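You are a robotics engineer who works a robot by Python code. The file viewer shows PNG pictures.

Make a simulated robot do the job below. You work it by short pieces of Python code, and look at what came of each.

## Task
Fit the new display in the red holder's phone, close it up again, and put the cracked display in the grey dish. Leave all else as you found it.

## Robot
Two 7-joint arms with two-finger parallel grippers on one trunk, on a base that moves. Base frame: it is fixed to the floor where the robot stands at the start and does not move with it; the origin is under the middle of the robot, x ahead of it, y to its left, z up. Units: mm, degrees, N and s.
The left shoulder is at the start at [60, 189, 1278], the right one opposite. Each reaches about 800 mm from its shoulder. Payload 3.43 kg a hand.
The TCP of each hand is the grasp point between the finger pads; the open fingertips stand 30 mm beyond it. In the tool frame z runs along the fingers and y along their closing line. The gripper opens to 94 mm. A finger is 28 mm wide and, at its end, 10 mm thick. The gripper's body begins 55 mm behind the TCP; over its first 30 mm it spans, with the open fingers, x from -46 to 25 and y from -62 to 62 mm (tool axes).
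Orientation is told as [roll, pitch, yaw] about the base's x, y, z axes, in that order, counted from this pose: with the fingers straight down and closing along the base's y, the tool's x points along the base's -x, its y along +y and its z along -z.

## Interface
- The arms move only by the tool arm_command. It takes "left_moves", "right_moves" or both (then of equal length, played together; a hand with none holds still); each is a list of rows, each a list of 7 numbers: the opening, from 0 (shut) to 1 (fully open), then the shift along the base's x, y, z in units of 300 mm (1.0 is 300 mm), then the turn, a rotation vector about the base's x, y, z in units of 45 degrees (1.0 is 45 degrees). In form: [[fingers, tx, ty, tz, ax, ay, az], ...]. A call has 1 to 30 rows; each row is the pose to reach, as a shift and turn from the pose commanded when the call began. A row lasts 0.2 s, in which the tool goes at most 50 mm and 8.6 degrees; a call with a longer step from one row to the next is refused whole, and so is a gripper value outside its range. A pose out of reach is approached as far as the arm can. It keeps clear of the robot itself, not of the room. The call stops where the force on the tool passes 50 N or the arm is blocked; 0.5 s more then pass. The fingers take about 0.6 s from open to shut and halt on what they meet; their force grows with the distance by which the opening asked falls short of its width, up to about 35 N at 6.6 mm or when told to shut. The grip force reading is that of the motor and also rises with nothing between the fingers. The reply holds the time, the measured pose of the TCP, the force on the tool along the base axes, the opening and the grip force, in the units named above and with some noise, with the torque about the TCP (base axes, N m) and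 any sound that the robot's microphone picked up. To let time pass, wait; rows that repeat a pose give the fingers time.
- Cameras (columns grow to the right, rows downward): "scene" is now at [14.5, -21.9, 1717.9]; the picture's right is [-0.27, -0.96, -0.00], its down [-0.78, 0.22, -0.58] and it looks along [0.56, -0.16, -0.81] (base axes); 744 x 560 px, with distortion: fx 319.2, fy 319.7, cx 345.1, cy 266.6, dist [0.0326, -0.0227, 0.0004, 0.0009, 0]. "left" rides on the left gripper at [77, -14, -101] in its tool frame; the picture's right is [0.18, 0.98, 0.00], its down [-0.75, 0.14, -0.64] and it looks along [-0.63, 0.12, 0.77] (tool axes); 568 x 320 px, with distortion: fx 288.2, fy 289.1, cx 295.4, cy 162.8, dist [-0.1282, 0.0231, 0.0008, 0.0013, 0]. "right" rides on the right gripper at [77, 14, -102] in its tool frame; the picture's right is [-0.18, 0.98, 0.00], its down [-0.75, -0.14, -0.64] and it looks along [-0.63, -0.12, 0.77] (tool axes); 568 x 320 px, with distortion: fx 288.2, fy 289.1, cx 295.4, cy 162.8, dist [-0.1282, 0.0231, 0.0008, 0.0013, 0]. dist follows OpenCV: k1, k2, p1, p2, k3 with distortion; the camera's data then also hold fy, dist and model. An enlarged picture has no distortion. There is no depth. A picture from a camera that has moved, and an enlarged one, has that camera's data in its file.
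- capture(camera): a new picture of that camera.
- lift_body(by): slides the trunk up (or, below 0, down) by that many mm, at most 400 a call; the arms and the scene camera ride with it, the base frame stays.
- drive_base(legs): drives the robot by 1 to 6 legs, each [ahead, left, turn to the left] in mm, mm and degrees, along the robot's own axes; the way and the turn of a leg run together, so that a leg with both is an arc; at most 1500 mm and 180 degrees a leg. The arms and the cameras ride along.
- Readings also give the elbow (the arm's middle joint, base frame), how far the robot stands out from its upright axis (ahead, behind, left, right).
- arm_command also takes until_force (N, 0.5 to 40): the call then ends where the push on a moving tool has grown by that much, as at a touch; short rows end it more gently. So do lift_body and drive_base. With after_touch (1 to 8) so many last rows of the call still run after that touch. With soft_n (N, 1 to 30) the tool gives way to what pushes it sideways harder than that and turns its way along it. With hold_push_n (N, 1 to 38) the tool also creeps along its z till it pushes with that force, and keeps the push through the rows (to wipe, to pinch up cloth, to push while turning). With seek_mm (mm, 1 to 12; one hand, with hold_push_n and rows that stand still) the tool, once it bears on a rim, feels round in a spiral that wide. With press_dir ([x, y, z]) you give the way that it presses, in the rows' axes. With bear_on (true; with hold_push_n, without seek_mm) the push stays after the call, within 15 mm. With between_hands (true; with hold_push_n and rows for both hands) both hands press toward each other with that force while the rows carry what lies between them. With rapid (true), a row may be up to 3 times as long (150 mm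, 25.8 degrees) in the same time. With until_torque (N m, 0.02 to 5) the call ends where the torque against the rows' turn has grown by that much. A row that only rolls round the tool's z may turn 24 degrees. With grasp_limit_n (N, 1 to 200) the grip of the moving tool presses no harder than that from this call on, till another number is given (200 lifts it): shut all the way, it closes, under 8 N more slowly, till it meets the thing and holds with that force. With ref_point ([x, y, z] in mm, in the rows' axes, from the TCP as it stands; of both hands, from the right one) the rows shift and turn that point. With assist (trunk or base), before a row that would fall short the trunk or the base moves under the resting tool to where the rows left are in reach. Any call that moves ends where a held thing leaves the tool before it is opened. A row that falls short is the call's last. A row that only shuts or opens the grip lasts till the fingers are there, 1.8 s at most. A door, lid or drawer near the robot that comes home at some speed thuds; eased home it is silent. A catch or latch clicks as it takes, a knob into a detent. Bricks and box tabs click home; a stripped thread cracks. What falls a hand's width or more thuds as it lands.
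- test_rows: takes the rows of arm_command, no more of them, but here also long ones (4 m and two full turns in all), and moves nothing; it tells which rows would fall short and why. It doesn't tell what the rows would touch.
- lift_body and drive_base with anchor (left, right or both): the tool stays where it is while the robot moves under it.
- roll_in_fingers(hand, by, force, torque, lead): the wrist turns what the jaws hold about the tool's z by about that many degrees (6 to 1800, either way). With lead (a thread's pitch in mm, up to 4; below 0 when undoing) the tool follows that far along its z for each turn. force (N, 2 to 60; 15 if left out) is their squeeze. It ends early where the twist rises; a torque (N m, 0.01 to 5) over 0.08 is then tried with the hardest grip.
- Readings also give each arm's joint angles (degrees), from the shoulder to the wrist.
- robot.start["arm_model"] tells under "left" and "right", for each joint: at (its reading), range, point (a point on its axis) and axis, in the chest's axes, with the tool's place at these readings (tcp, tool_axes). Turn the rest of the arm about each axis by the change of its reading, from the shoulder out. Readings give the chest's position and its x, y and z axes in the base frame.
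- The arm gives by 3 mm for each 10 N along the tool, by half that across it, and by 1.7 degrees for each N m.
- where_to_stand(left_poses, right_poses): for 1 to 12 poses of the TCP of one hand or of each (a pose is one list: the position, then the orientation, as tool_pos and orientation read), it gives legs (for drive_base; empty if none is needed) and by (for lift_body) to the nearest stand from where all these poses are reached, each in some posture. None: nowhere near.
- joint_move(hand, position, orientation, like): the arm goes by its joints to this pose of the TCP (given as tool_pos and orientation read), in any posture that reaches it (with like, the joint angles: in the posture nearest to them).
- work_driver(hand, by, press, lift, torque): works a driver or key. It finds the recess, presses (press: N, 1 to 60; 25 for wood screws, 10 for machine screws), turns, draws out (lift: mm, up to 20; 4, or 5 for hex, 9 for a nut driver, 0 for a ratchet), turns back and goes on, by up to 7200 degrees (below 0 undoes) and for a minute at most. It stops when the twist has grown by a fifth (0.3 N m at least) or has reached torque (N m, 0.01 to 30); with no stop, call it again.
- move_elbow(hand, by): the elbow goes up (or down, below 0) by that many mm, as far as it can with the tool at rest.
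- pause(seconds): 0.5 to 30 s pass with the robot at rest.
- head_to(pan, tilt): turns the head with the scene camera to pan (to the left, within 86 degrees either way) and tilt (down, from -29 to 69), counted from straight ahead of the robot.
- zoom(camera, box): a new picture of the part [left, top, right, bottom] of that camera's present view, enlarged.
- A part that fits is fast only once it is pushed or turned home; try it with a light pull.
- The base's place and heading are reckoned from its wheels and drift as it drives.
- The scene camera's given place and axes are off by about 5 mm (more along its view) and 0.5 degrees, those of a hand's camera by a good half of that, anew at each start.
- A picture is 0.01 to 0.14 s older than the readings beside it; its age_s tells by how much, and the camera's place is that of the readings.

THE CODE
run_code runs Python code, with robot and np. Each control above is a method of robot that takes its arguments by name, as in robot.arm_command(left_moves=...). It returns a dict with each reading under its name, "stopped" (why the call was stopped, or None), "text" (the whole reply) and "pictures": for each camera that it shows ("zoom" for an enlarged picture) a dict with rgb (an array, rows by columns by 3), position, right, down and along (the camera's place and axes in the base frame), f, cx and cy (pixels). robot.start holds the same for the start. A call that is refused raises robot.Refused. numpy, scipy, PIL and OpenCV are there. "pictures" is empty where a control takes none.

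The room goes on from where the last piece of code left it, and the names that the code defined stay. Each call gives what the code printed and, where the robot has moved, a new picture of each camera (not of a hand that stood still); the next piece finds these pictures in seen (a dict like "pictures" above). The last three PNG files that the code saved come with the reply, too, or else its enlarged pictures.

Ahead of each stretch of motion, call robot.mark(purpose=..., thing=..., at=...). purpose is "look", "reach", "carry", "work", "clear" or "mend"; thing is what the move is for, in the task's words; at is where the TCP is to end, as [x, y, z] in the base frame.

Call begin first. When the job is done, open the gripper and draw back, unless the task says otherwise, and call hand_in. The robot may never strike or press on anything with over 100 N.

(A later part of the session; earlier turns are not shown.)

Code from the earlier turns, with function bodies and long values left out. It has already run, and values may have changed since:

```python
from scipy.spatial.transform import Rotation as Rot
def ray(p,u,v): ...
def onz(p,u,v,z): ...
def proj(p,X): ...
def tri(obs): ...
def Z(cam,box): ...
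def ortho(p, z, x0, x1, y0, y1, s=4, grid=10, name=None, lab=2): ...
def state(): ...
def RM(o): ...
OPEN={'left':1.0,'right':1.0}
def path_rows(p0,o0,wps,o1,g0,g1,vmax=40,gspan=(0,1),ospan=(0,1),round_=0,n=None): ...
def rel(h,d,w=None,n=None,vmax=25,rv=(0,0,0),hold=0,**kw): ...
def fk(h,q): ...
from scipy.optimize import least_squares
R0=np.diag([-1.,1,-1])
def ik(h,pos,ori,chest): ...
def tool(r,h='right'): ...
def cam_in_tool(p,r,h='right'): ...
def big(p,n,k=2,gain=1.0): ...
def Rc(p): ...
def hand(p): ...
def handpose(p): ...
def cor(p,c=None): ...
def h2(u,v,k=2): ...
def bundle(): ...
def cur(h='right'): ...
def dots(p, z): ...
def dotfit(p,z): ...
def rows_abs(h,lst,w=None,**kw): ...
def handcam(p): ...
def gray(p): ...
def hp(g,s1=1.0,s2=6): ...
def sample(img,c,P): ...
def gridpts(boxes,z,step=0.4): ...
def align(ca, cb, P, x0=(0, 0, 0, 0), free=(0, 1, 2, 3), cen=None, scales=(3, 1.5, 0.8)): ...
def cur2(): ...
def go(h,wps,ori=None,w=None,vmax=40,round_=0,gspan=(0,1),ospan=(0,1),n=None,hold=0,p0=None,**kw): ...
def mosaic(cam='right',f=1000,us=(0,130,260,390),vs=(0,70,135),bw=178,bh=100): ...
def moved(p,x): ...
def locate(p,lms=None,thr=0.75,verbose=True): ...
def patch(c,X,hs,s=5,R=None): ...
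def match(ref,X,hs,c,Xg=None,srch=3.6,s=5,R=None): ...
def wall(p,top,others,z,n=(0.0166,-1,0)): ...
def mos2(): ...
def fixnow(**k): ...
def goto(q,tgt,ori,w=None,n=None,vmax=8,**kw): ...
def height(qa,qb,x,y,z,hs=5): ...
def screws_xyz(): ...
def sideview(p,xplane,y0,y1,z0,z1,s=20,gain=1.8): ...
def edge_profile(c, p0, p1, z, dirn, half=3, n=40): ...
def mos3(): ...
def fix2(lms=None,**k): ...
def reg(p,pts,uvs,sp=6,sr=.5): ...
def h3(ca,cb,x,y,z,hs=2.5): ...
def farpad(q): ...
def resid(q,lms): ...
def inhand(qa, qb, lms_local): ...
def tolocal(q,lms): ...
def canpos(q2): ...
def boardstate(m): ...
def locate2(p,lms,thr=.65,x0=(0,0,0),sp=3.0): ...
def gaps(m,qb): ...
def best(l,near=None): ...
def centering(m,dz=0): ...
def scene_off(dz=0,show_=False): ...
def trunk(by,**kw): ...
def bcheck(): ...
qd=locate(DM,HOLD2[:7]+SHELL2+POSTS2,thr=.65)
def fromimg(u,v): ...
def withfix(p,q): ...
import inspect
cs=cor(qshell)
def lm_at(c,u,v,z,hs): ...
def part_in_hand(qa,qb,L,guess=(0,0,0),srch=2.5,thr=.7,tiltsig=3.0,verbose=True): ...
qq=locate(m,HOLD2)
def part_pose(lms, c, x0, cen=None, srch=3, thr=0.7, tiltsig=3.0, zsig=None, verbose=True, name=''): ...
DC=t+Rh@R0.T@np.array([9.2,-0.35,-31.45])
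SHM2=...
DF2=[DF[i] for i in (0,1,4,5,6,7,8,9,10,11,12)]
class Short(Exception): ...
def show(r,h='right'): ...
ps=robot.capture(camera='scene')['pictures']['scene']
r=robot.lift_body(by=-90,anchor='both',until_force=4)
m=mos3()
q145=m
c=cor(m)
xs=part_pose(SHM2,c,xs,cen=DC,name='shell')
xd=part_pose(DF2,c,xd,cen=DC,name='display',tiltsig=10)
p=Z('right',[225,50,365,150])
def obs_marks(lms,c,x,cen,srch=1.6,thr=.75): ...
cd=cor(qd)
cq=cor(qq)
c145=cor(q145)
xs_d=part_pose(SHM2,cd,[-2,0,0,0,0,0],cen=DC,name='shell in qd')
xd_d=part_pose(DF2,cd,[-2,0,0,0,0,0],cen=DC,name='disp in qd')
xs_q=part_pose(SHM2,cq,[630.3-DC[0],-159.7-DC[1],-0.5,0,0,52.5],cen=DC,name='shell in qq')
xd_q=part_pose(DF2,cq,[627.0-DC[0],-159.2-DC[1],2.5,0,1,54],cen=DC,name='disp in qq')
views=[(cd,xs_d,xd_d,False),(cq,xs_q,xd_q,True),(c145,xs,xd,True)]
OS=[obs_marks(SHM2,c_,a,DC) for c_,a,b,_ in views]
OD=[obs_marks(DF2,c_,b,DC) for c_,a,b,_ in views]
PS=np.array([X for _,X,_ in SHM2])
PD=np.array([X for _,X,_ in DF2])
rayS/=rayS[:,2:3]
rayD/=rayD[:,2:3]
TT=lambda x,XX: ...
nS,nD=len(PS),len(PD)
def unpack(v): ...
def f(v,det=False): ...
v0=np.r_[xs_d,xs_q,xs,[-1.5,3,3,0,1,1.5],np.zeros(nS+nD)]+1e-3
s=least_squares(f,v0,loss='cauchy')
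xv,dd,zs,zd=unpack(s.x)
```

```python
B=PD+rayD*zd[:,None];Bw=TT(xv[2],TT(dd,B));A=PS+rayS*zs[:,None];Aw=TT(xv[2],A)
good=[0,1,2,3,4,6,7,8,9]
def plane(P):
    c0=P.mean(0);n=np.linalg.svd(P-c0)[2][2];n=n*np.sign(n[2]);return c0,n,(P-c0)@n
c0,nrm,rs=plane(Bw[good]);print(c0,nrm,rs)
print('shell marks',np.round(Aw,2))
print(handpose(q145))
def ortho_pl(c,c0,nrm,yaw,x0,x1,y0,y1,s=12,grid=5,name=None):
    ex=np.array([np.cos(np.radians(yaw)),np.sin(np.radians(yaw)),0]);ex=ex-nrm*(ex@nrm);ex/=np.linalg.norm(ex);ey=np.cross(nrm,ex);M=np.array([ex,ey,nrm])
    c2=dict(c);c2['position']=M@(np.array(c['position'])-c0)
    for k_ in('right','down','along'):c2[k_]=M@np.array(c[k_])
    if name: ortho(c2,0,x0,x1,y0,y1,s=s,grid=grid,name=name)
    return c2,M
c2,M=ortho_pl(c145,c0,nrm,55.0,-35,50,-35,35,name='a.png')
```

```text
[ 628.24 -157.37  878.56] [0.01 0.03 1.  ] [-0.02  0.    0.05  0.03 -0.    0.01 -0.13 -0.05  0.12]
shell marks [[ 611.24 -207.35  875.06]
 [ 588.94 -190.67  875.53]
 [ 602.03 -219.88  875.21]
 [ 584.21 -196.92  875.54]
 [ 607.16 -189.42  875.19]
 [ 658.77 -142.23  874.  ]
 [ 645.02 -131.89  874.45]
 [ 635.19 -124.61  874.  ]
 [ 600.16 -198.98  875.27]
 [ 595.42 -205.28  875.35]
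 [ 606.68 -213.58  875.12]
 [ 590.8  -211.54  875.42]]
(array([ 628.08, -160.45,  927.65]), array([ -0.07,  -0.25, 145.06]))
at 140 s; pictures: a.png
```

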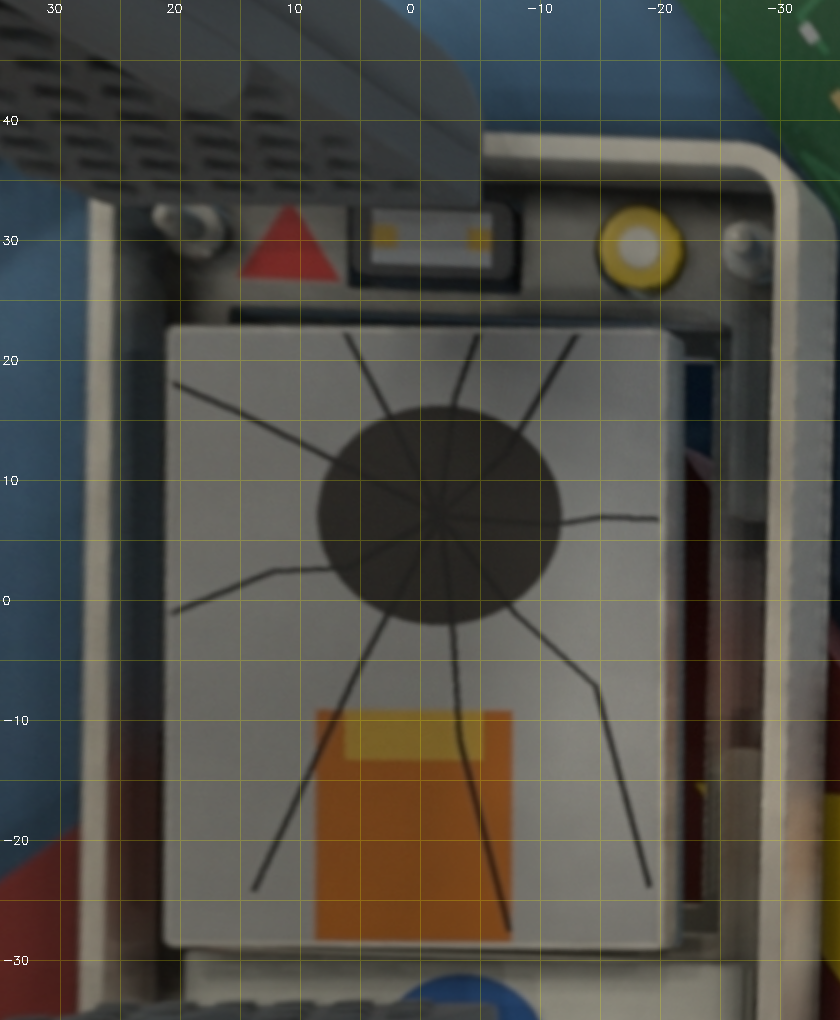

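```python
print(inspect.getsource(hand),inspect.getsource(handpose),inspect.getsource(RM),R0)
ex,ey,ez=M
Dcen=c0+ex*(-3.05)+ey*0.45
# target hand frame: x = ey (yaw 145), y = -ex, z = ez
Rt=Rot.from_matrix(np.c_[ey,-ex,ez]);ori_t=Rt.as_euler('xyz',degrees=True)
tgt=Dcen-0.3*ex+ez*(32-1.9);print(Dcen,tgt,ori_t)
# marks of the display in this view's world, for following it
DW=[(c145,Bw[i],DF2[i][2]) for i in (0,1,2,3,4,6,7,8)]
SW=[(c145,Aw[i],SHM2[i][2]) for i in (0,2,3,8,9,10,11)]+[(c145,np.array(onz(c145,759/0.8,279/0.8,874.2)),4)]
robot.mark(purpose='reach',thing='cracked display',at=list(np.round(tgt,1)))
r=goto(q145,tgt+ez*5.0,ori_t,w=53.2,n=5)
qa=locate(mos3(),DW+SW);print('off',M@(handpose(qa)[0]-tgt),'ori',handpose(qa)[1]-ori_t)
p=Z('right',[215,55,375,165]); big(p,'b.png',2.5,1.3)
```

```text
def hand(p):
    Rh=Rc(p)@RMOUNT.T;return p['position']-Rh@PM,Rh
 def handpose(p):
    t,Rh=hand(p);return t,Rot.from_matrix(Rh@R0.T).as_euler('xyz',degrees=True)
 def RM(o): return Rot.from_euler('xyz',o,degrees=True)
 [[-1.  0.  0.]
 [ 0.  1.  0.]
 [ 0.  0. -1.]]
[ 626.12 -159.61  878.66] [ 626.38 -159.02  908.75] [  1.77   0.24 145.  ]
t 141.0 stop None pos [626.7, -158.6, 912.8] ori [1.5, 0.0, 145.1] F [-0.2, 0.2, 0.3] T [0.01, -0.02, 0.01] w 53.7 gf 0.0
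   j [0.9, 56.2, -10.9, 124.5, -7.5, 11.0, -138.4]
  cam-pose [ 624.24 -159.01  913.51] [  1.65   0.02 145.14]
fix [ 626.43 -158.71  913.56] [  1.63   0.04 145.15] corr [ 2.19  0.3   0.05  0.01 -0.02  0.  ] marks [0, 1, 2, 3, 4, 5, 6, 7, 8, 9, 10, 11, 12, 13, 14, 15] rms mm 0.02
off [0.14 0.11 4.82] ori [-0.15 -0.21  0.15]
at 141 s; pictures: scene, right, b.png
```

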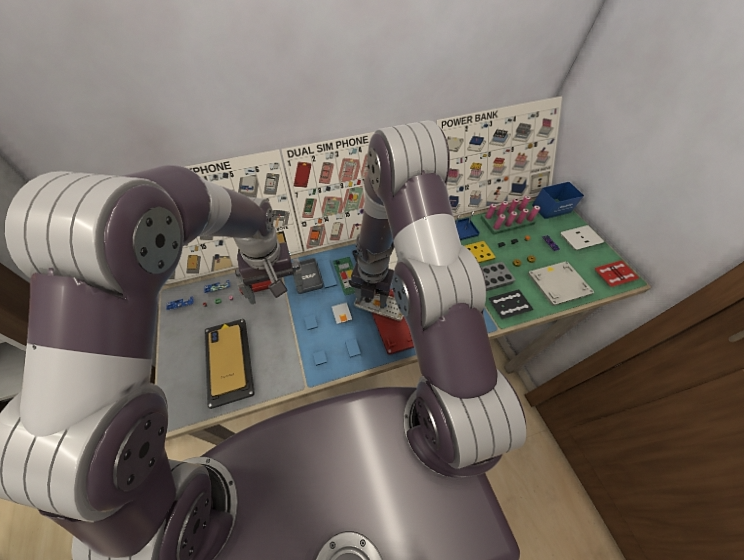

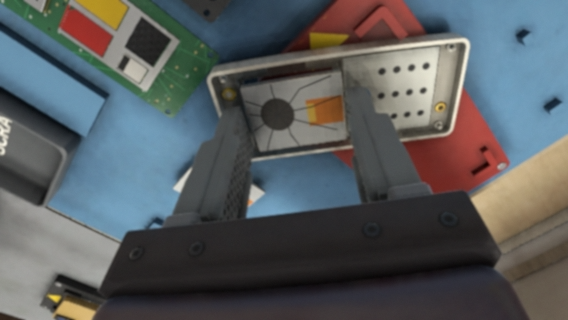

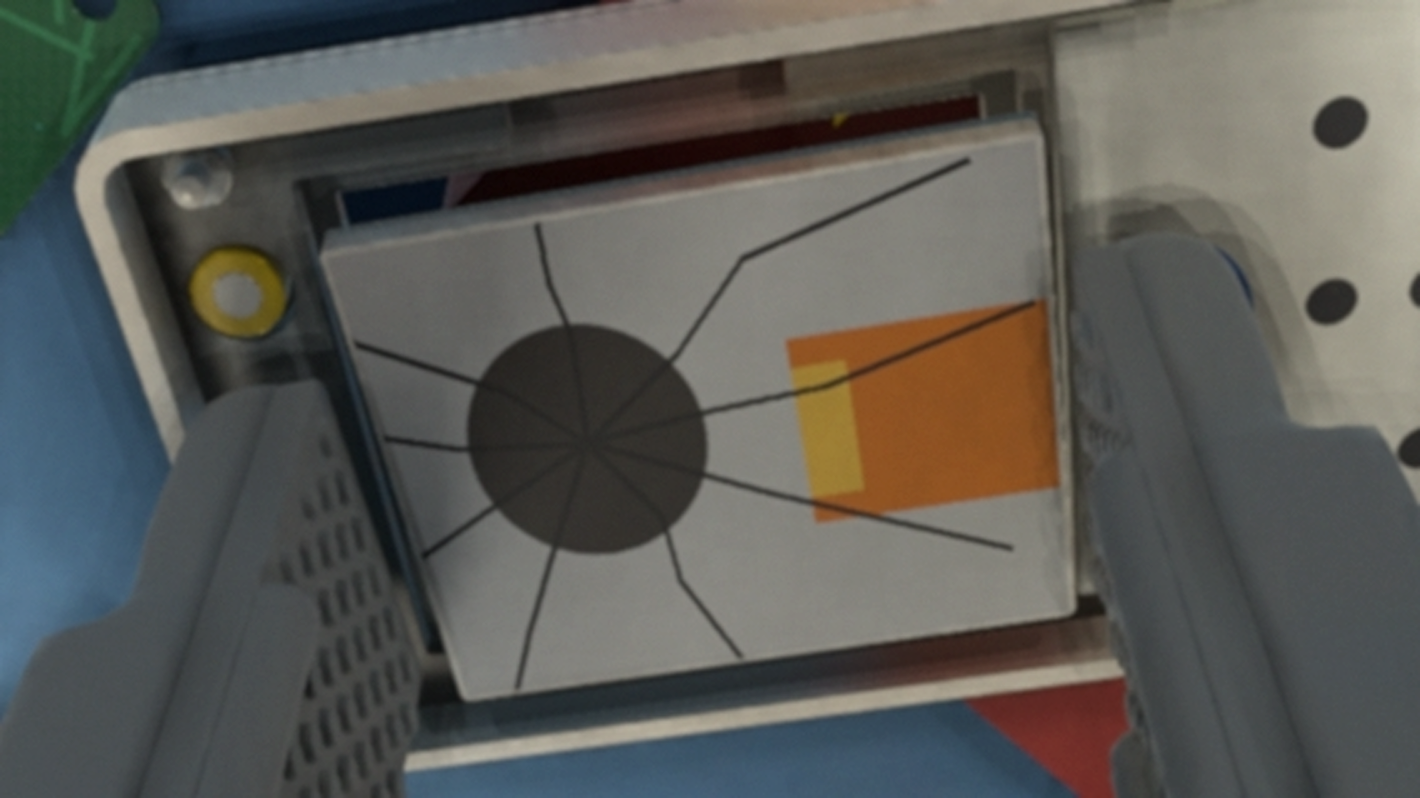

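```python
r=goto(qa,tgt,ori_t,n=5,until_force=2.5)
qb=locate(mos3(),DW+SW);print('off',M@(handpose(qb)[0]-tgt),'ori',handpose(qb)[1]-ori_t)
p=Z('right',[215,55,375,165]); big(p,'b.png',2.5,1.3)
t_,Rh_=hand(qb);cH=handcam(qb)
ortho(cH,-32,-30,30,-45,45,s=12,grid=5,name='a.png');
```

```text
t 142.2 stop None pos [626.6, -157.6, 908.4] ori [1.9, 0.7, 145.1] F [-0.6, -0.2, 0.2] T [-0.02, -0.01, 0.02] w 53.7 gf 0.1
   j [0.4, 56.7, -10.5, 124.4, -11.7, 9.9, -133.8]
  cam-pose [ 625.5  -158.82  907.73] [  1.98   0.63 145.14]
fix [ 625.7  -158.    909.06] [  1.95   0.63 145.15] corr [ 0.2   0.81  1.33  0.02 -0.02  0.01] marks [0, 1, 2, 3, 4, 5, 6, 7, 8, 9, 10, 11, 12, 13, 14, 15] rms mm 0.03
off [0.44 1.13 0.33] ori [0.18 0.39 0.15]
at 142 s; pictures: scene, right, b.png, a.png
```

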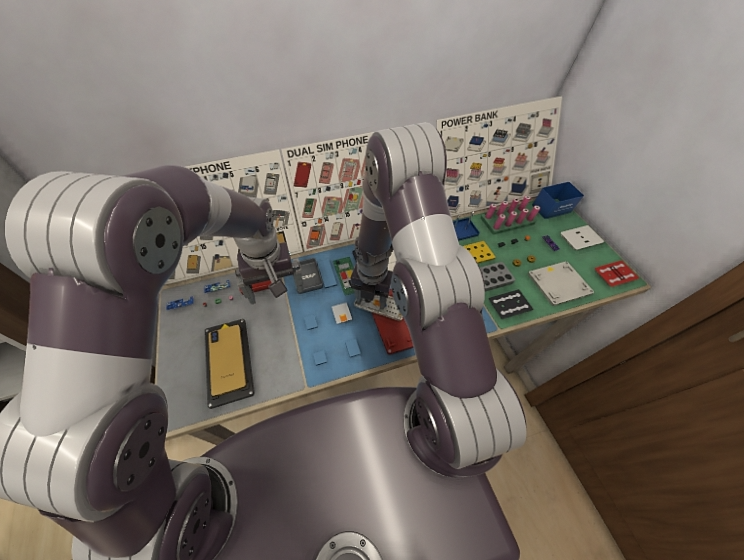

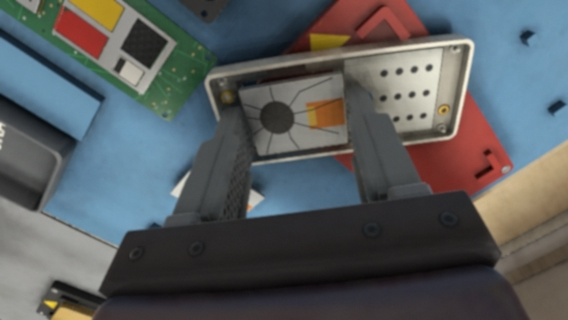

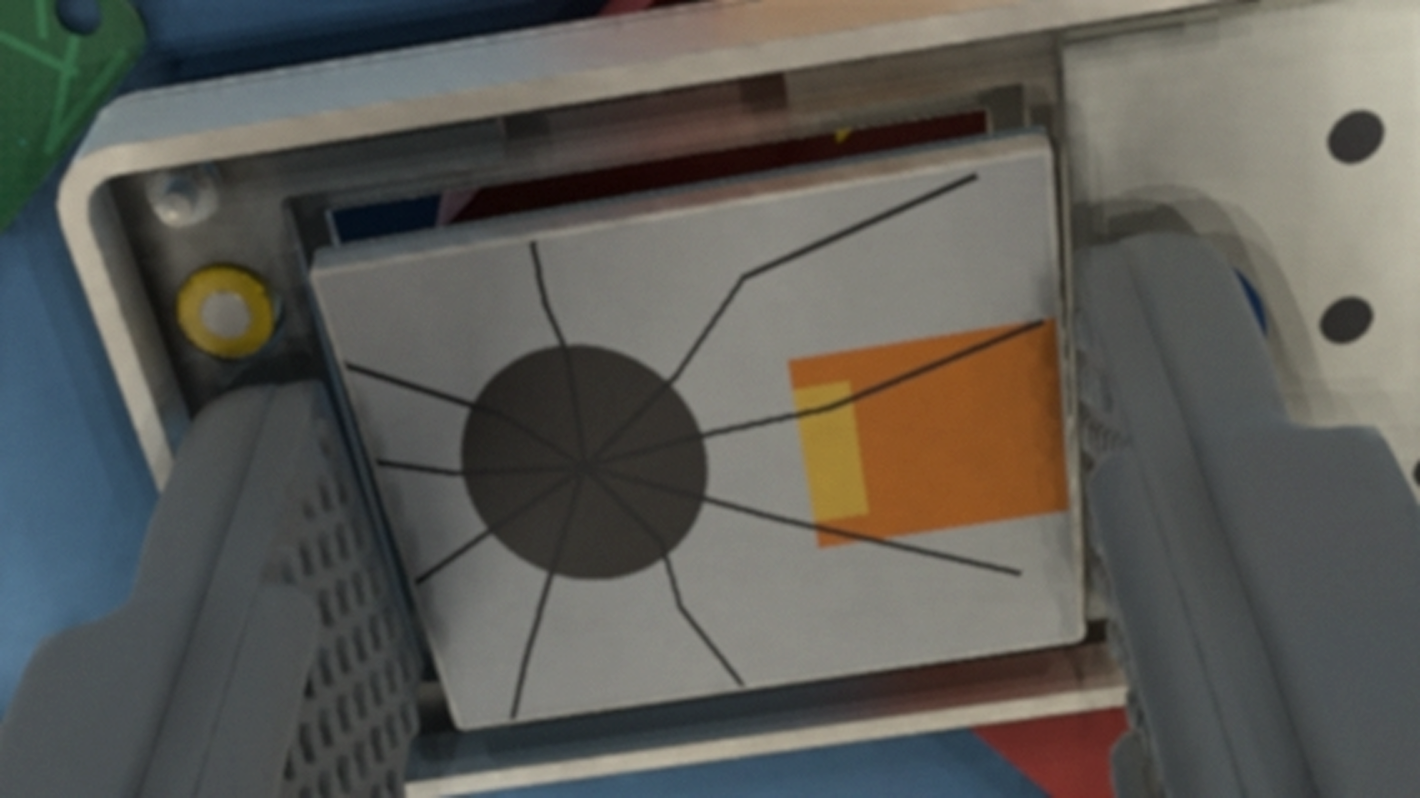

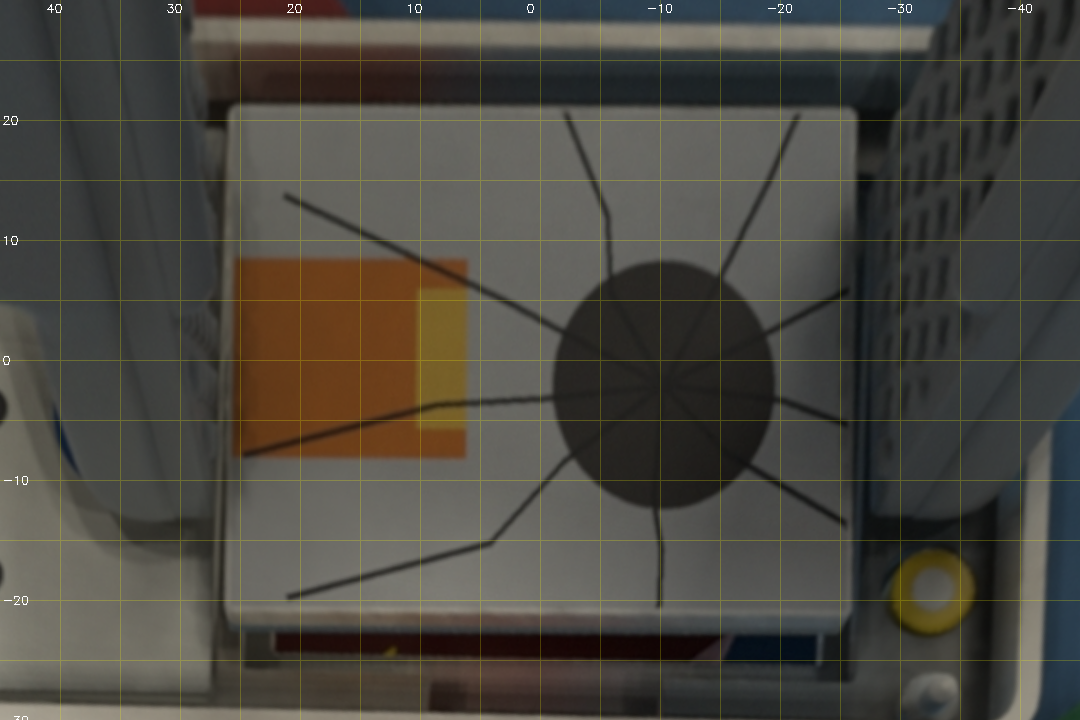

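```python
d=-0.25*ez-0.2*ex
rows=[[w/94,*(d*u/300),0,0,0] for w,u in ((49.6,1),(49.6,1),(49.6,1))]
r=robot.arm_command(right_moves=rows);OPEN['right']=49.6/94;show(r)
qg=locate(mos3(),SW);print('off',M@(handpose(qg)[0]-tgt))
if 50.5<r['right_grip_width']<53 and r['right_gripper_force']>3:
    robot.mark(purpose='carry',thing='cracked display',at=[770,-10,905])
    r=rows_abs('right',[ez*z for z in (0.8,2.5,5,7.2,8)])
    qh=locate(mos3(),SW)
p=Z('right',[215,55,375,165]); big(p,'b.png',2.5,1.3)
p2=Z('scene',[340,275,410,345]); big(p2,'c.png',1.5,1.2)
```

```text
t 143.2 stop None pos [626.6, -157.6, 908.2] ori [1.9, 0.6, 145.1] F [0.1, 0.1, 2.1] T [-0.02, 0.01, -0.01] w 51.5 gf 6.4
   j [0.5, 56.8, -10.5, 124.4, -11.4, 10.0, -134.2]
fix [ 625.67 -157.99  908.71] [  1.92   0.58 145.22] corr [ 0.14  0.85  1.2   0.04 -0.03  0.09] marks [0, 1, 2, 3, 4, 5, 6, 7] rms mm 0.03
off [ 0.44  1.17 -0.02]
t 144.4 stop None pos [625.5, -156.6, 916.0] ori [1.9, 0.6, 145.1] F [0.3, -0.7, 0.3] T [0.0, -0.04, 0.01] w 51.5 gf 6.8
   j [0.5, 55.5, -10.6, 125.0, -10.6, 10.8, -135.1]
  cam-pose [ 623.91 -158.39  915.35] [  2.01   0.54 145.17]
fix [ 625.43 -158.61  916.28] [  2.     0.55 145.17] corr [ 1.52 -0.22  0.93 -0.   -0.02  0.01] marks [0, 1, 2, 3, 4, 5, 6, 7] rms mm 0.02
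at 144 s; pictures: scene, right, b.png, c.png
```

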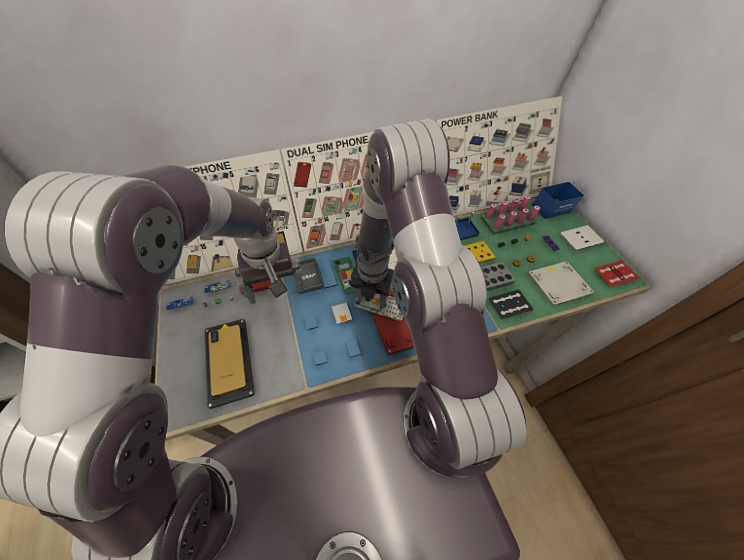

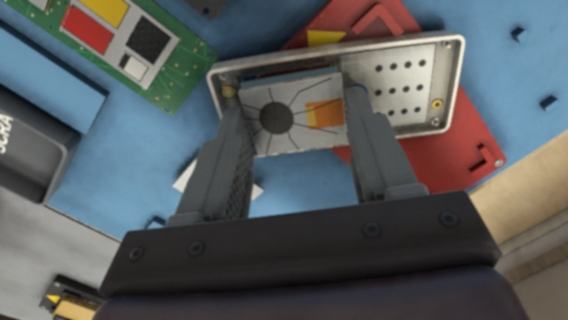

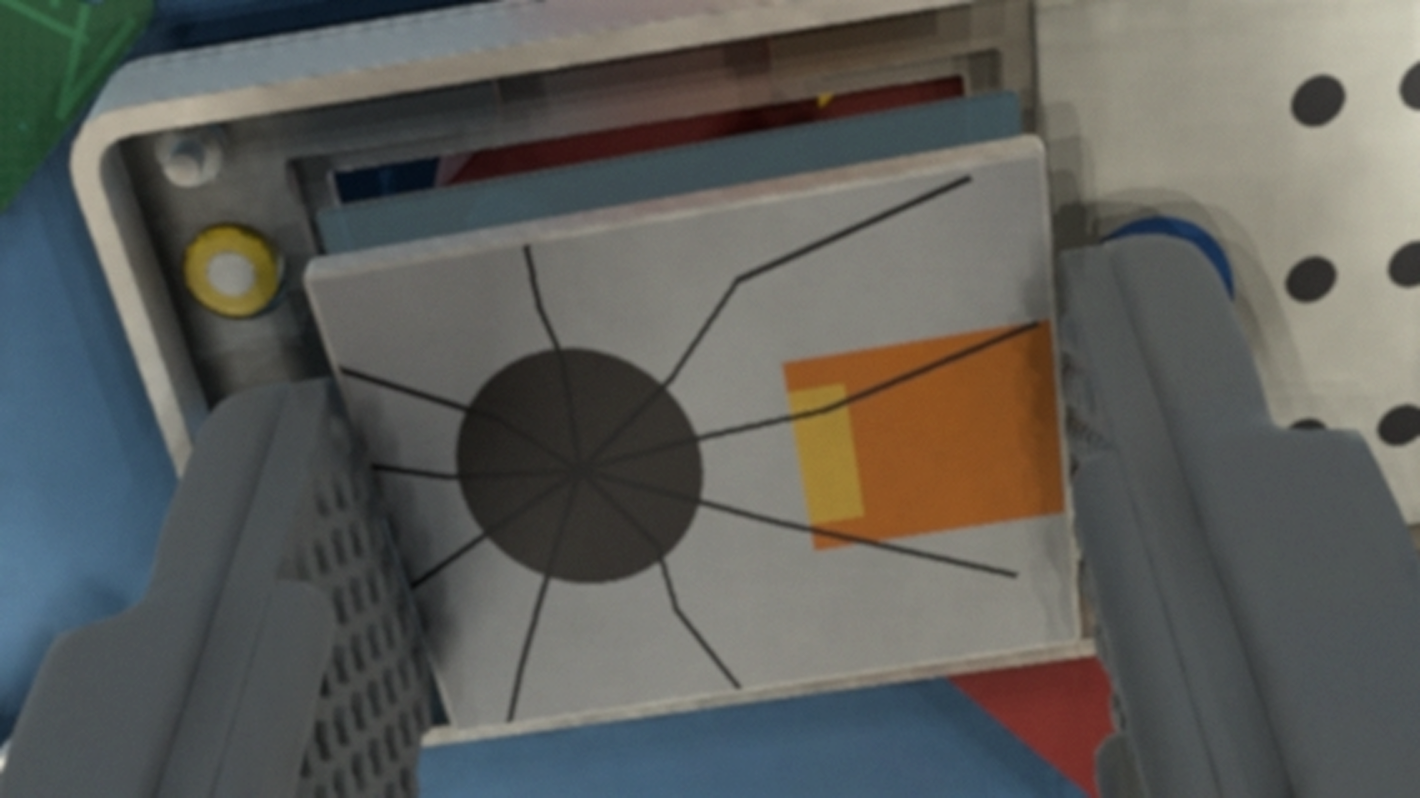

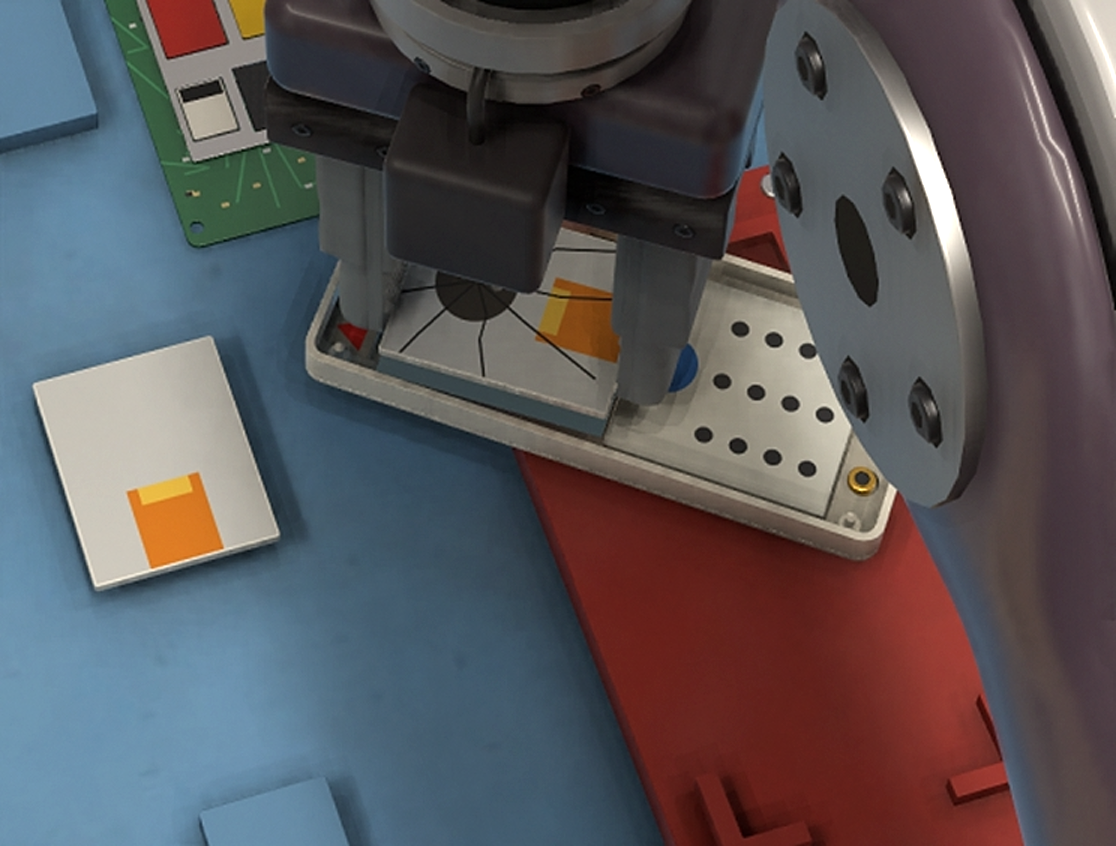

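```python
p=Z('scene',[275,235,355,315]); big(p,'a.png',1.5,1.2)
ortho(p,878,680,900,-110,90,s=4,grid=10,name='b.png')
ortho(p,858,680,900,-110,90,s=4,grid=10,name='c.png');
# scene camera bias check on the new display
p3=Z('scene',[325,295,365,335]);print(p3['rgb'].shape,p3['position'])
```

```text
(564, 744, 3) [ 230.7   19.2 1643.8]
at 144 s; pictures: a.png, b.png, c.png
```

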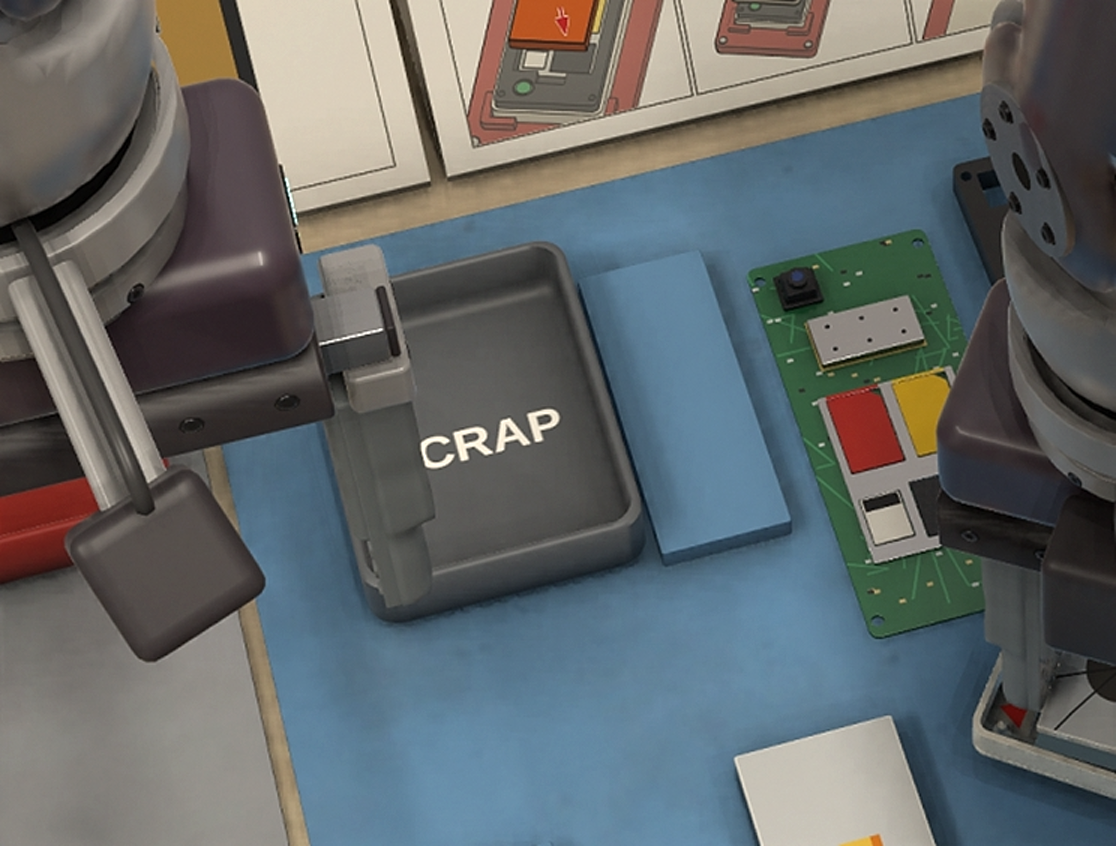

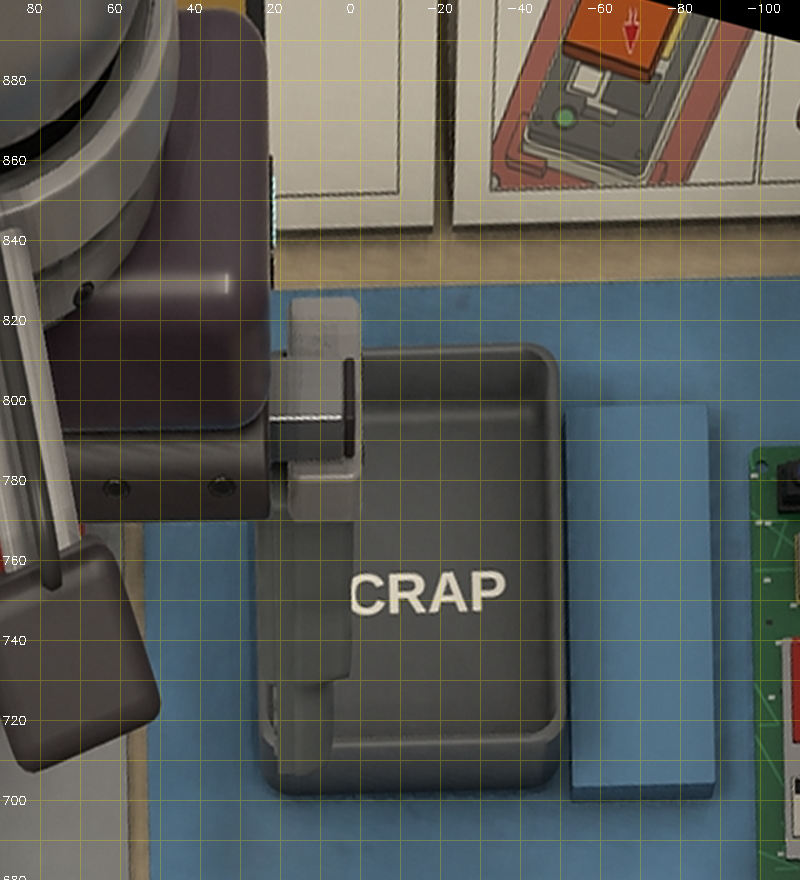

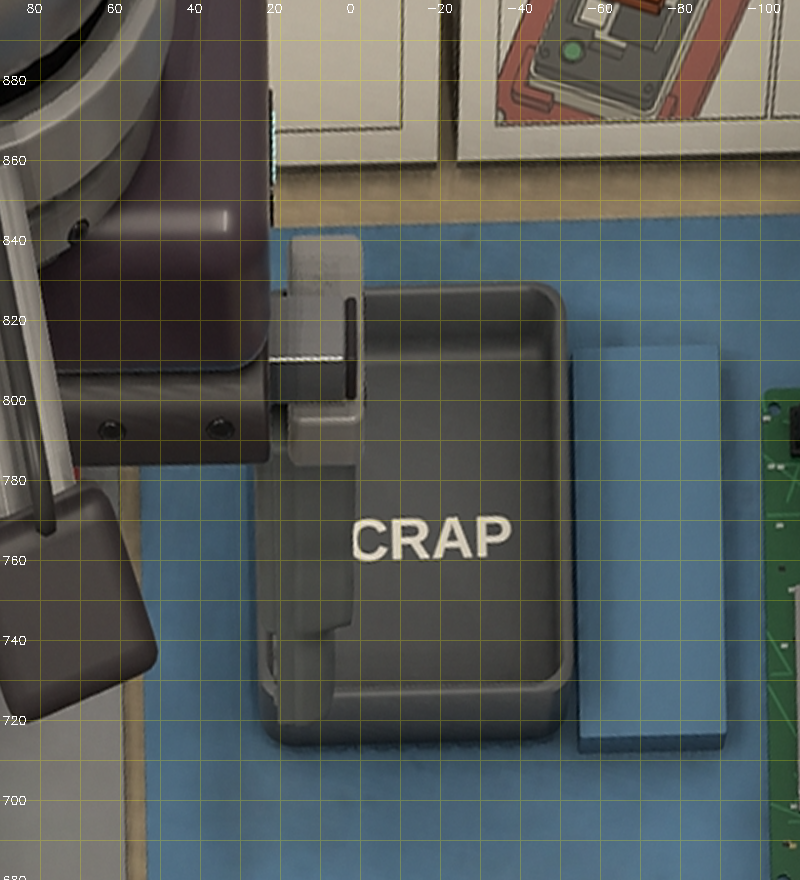

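```python
p0,o0=cur2()
g=OPEN['right']
rows=path_rows(p0,o0,[[p0[0]+8,p0[1]+8,930],[745,-28,930],[763,-8,916]],[0,0,91],g,g,30,(0,1),(0.08,0.95),15,16)
tr=robot.test_rows(right_moves=rows)['text'];print(tr)
print(np.round(np.array(rows)[:,1:4]*300+p0,0).tolist())
if 'every row' in tr:
    r=robot.arm_command(right_moves=rows);show(r);print(r['right_elbow'],r['chest position'])
    m=mos3();c=cor(m);print(handpose(m));big(m,'a.png',0.8,1.2)
    ortho(c,878,690,840,-70,60,s=6,grid=10,name='b.png');
```

```text
every row is in reach
[[626.0, -157.0, 917.0], [628.0, -154.0, 922.0], [634.0, -148.0, 927.0], [643.0, -139.0, 930.0], [654.0, -127.0, 930.0], [666.0, -114.0, 930.0], [679.0, -99.0, 930.0], [693.0, -84.0, 930.0], [707.0, -69.0, 930.0], [721.0, -54.0, 930.0], [733.0, -41.0, 930.0], [744.0, -29.0, 928.0], [752.0, -20.0, 924.0], [758.0, -13.0, 920.0], [762.0, -9.0, 917.0], [763.0, -8.0, 916.0]]
t 148.5 stop None pos [765.0, -8.5, 915.9] ori [0.3, -0.1, 90.7] F [-0.4, 0.1, -1.0] T [0.01, 0.02, 0.0] w 51.5 gf 6.3
   j [-15.8, 74.0, -17.4, 83.0, 0.1, 40.5, -74.9]
[571.6, -65.7, 1306.2] [218.0, 40.9, 1202.4]
(array([763.16,  -8.72, 916.31]), array([ 0.19, -0.12, 90.75]))
at 149 s; pictures: scene, right, a.png, b.png
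```

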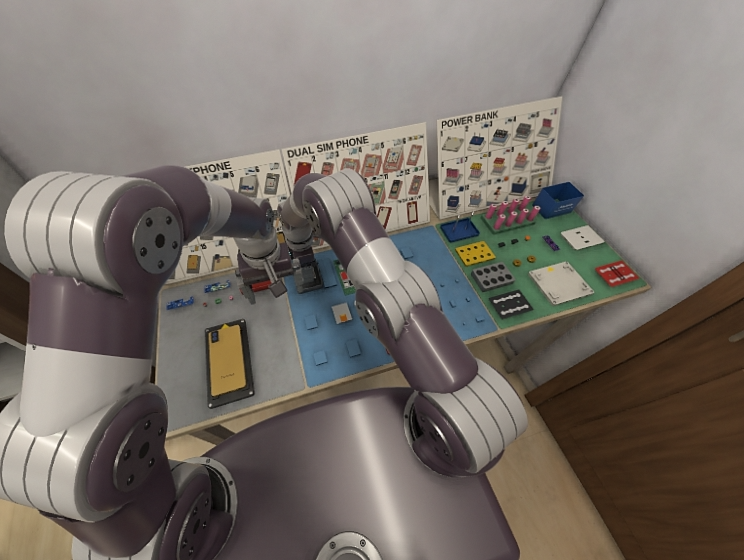

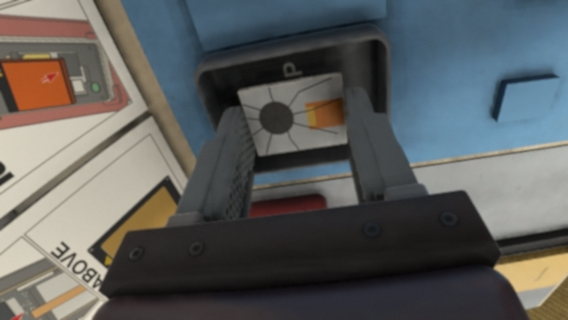

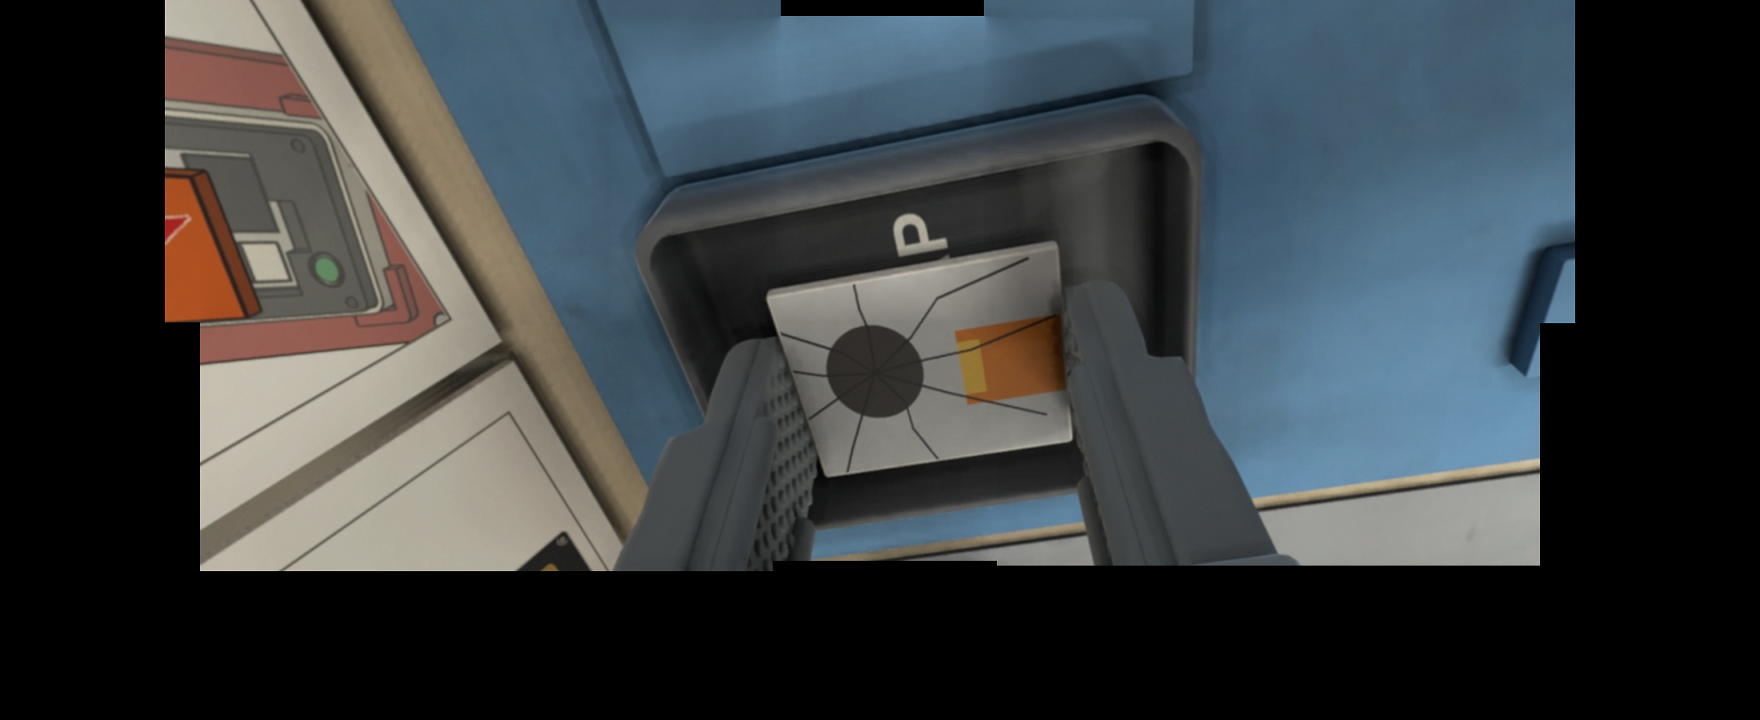

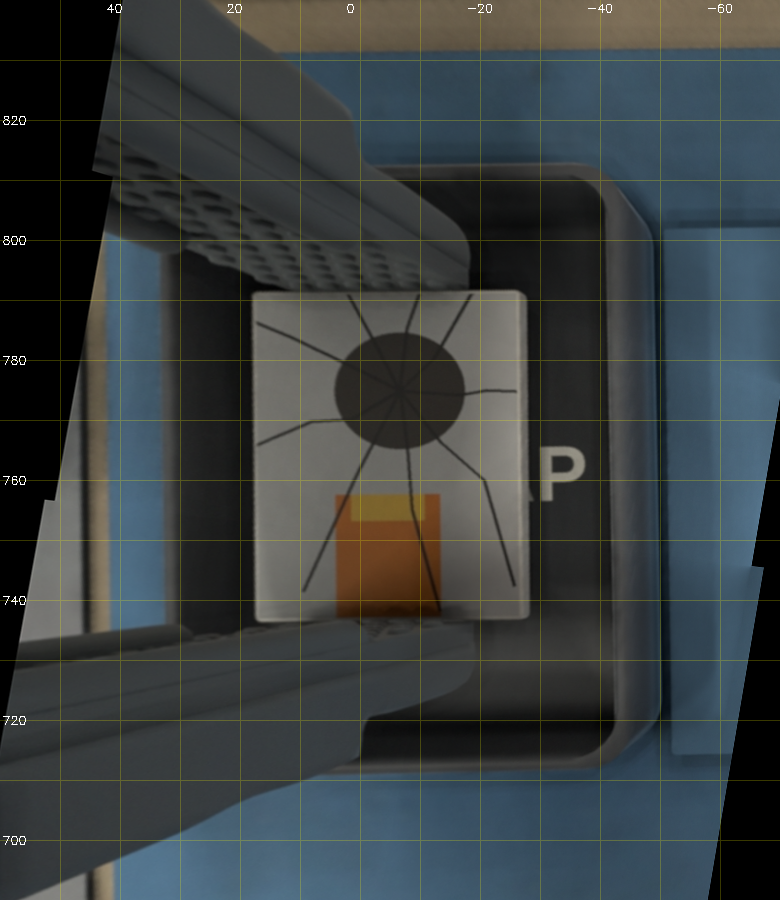

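```python
zs_=[-2,-6,-10.5,-14.5,-17.5,-19.5,-20.8,-21.7,-22.5,-23.2,-23.9,-24.6,-25.3,-26]
r=rows_abs('right',[[-1.1*min(1,(i+1)/3),2.0*min(1,(i+1)/3),z] for i,z in enumerate(zs_)],until_force=2)
m=mos3();big(m,'a.png',0.8,1.3)
p=Z('scene',[275,235,355,315]); big(p,'b.png',1.5,1.2)
```

```text
t 150.6 stop stopped in row 8 (right hand): the force on the tool changed by as much as was asked; the commanded pose now lies on the row's line, as far along as the tool got pos [763.9, -7.3, 895.1] ori [0.3, -0.1, 90.7] F [-0.2, 0.7, -0.3] T [-0.01, 0.0, 0.02] w 51.5 gf 6.4
   > stopped in row 8 (right hand): the force on the tool changed by as much as was asked; the commanded pose now lies on the row's line, as far along as the tool got
   j [-16.1, 76.3, -16.5, 81.4, 0.2, 38.9, -74.6]
  cam-pose [763.74  -5.92 895.3 ] [ 0.25 -0.12 90.75]
at 151 s; pictures: scene, right, a.png, b.png
```

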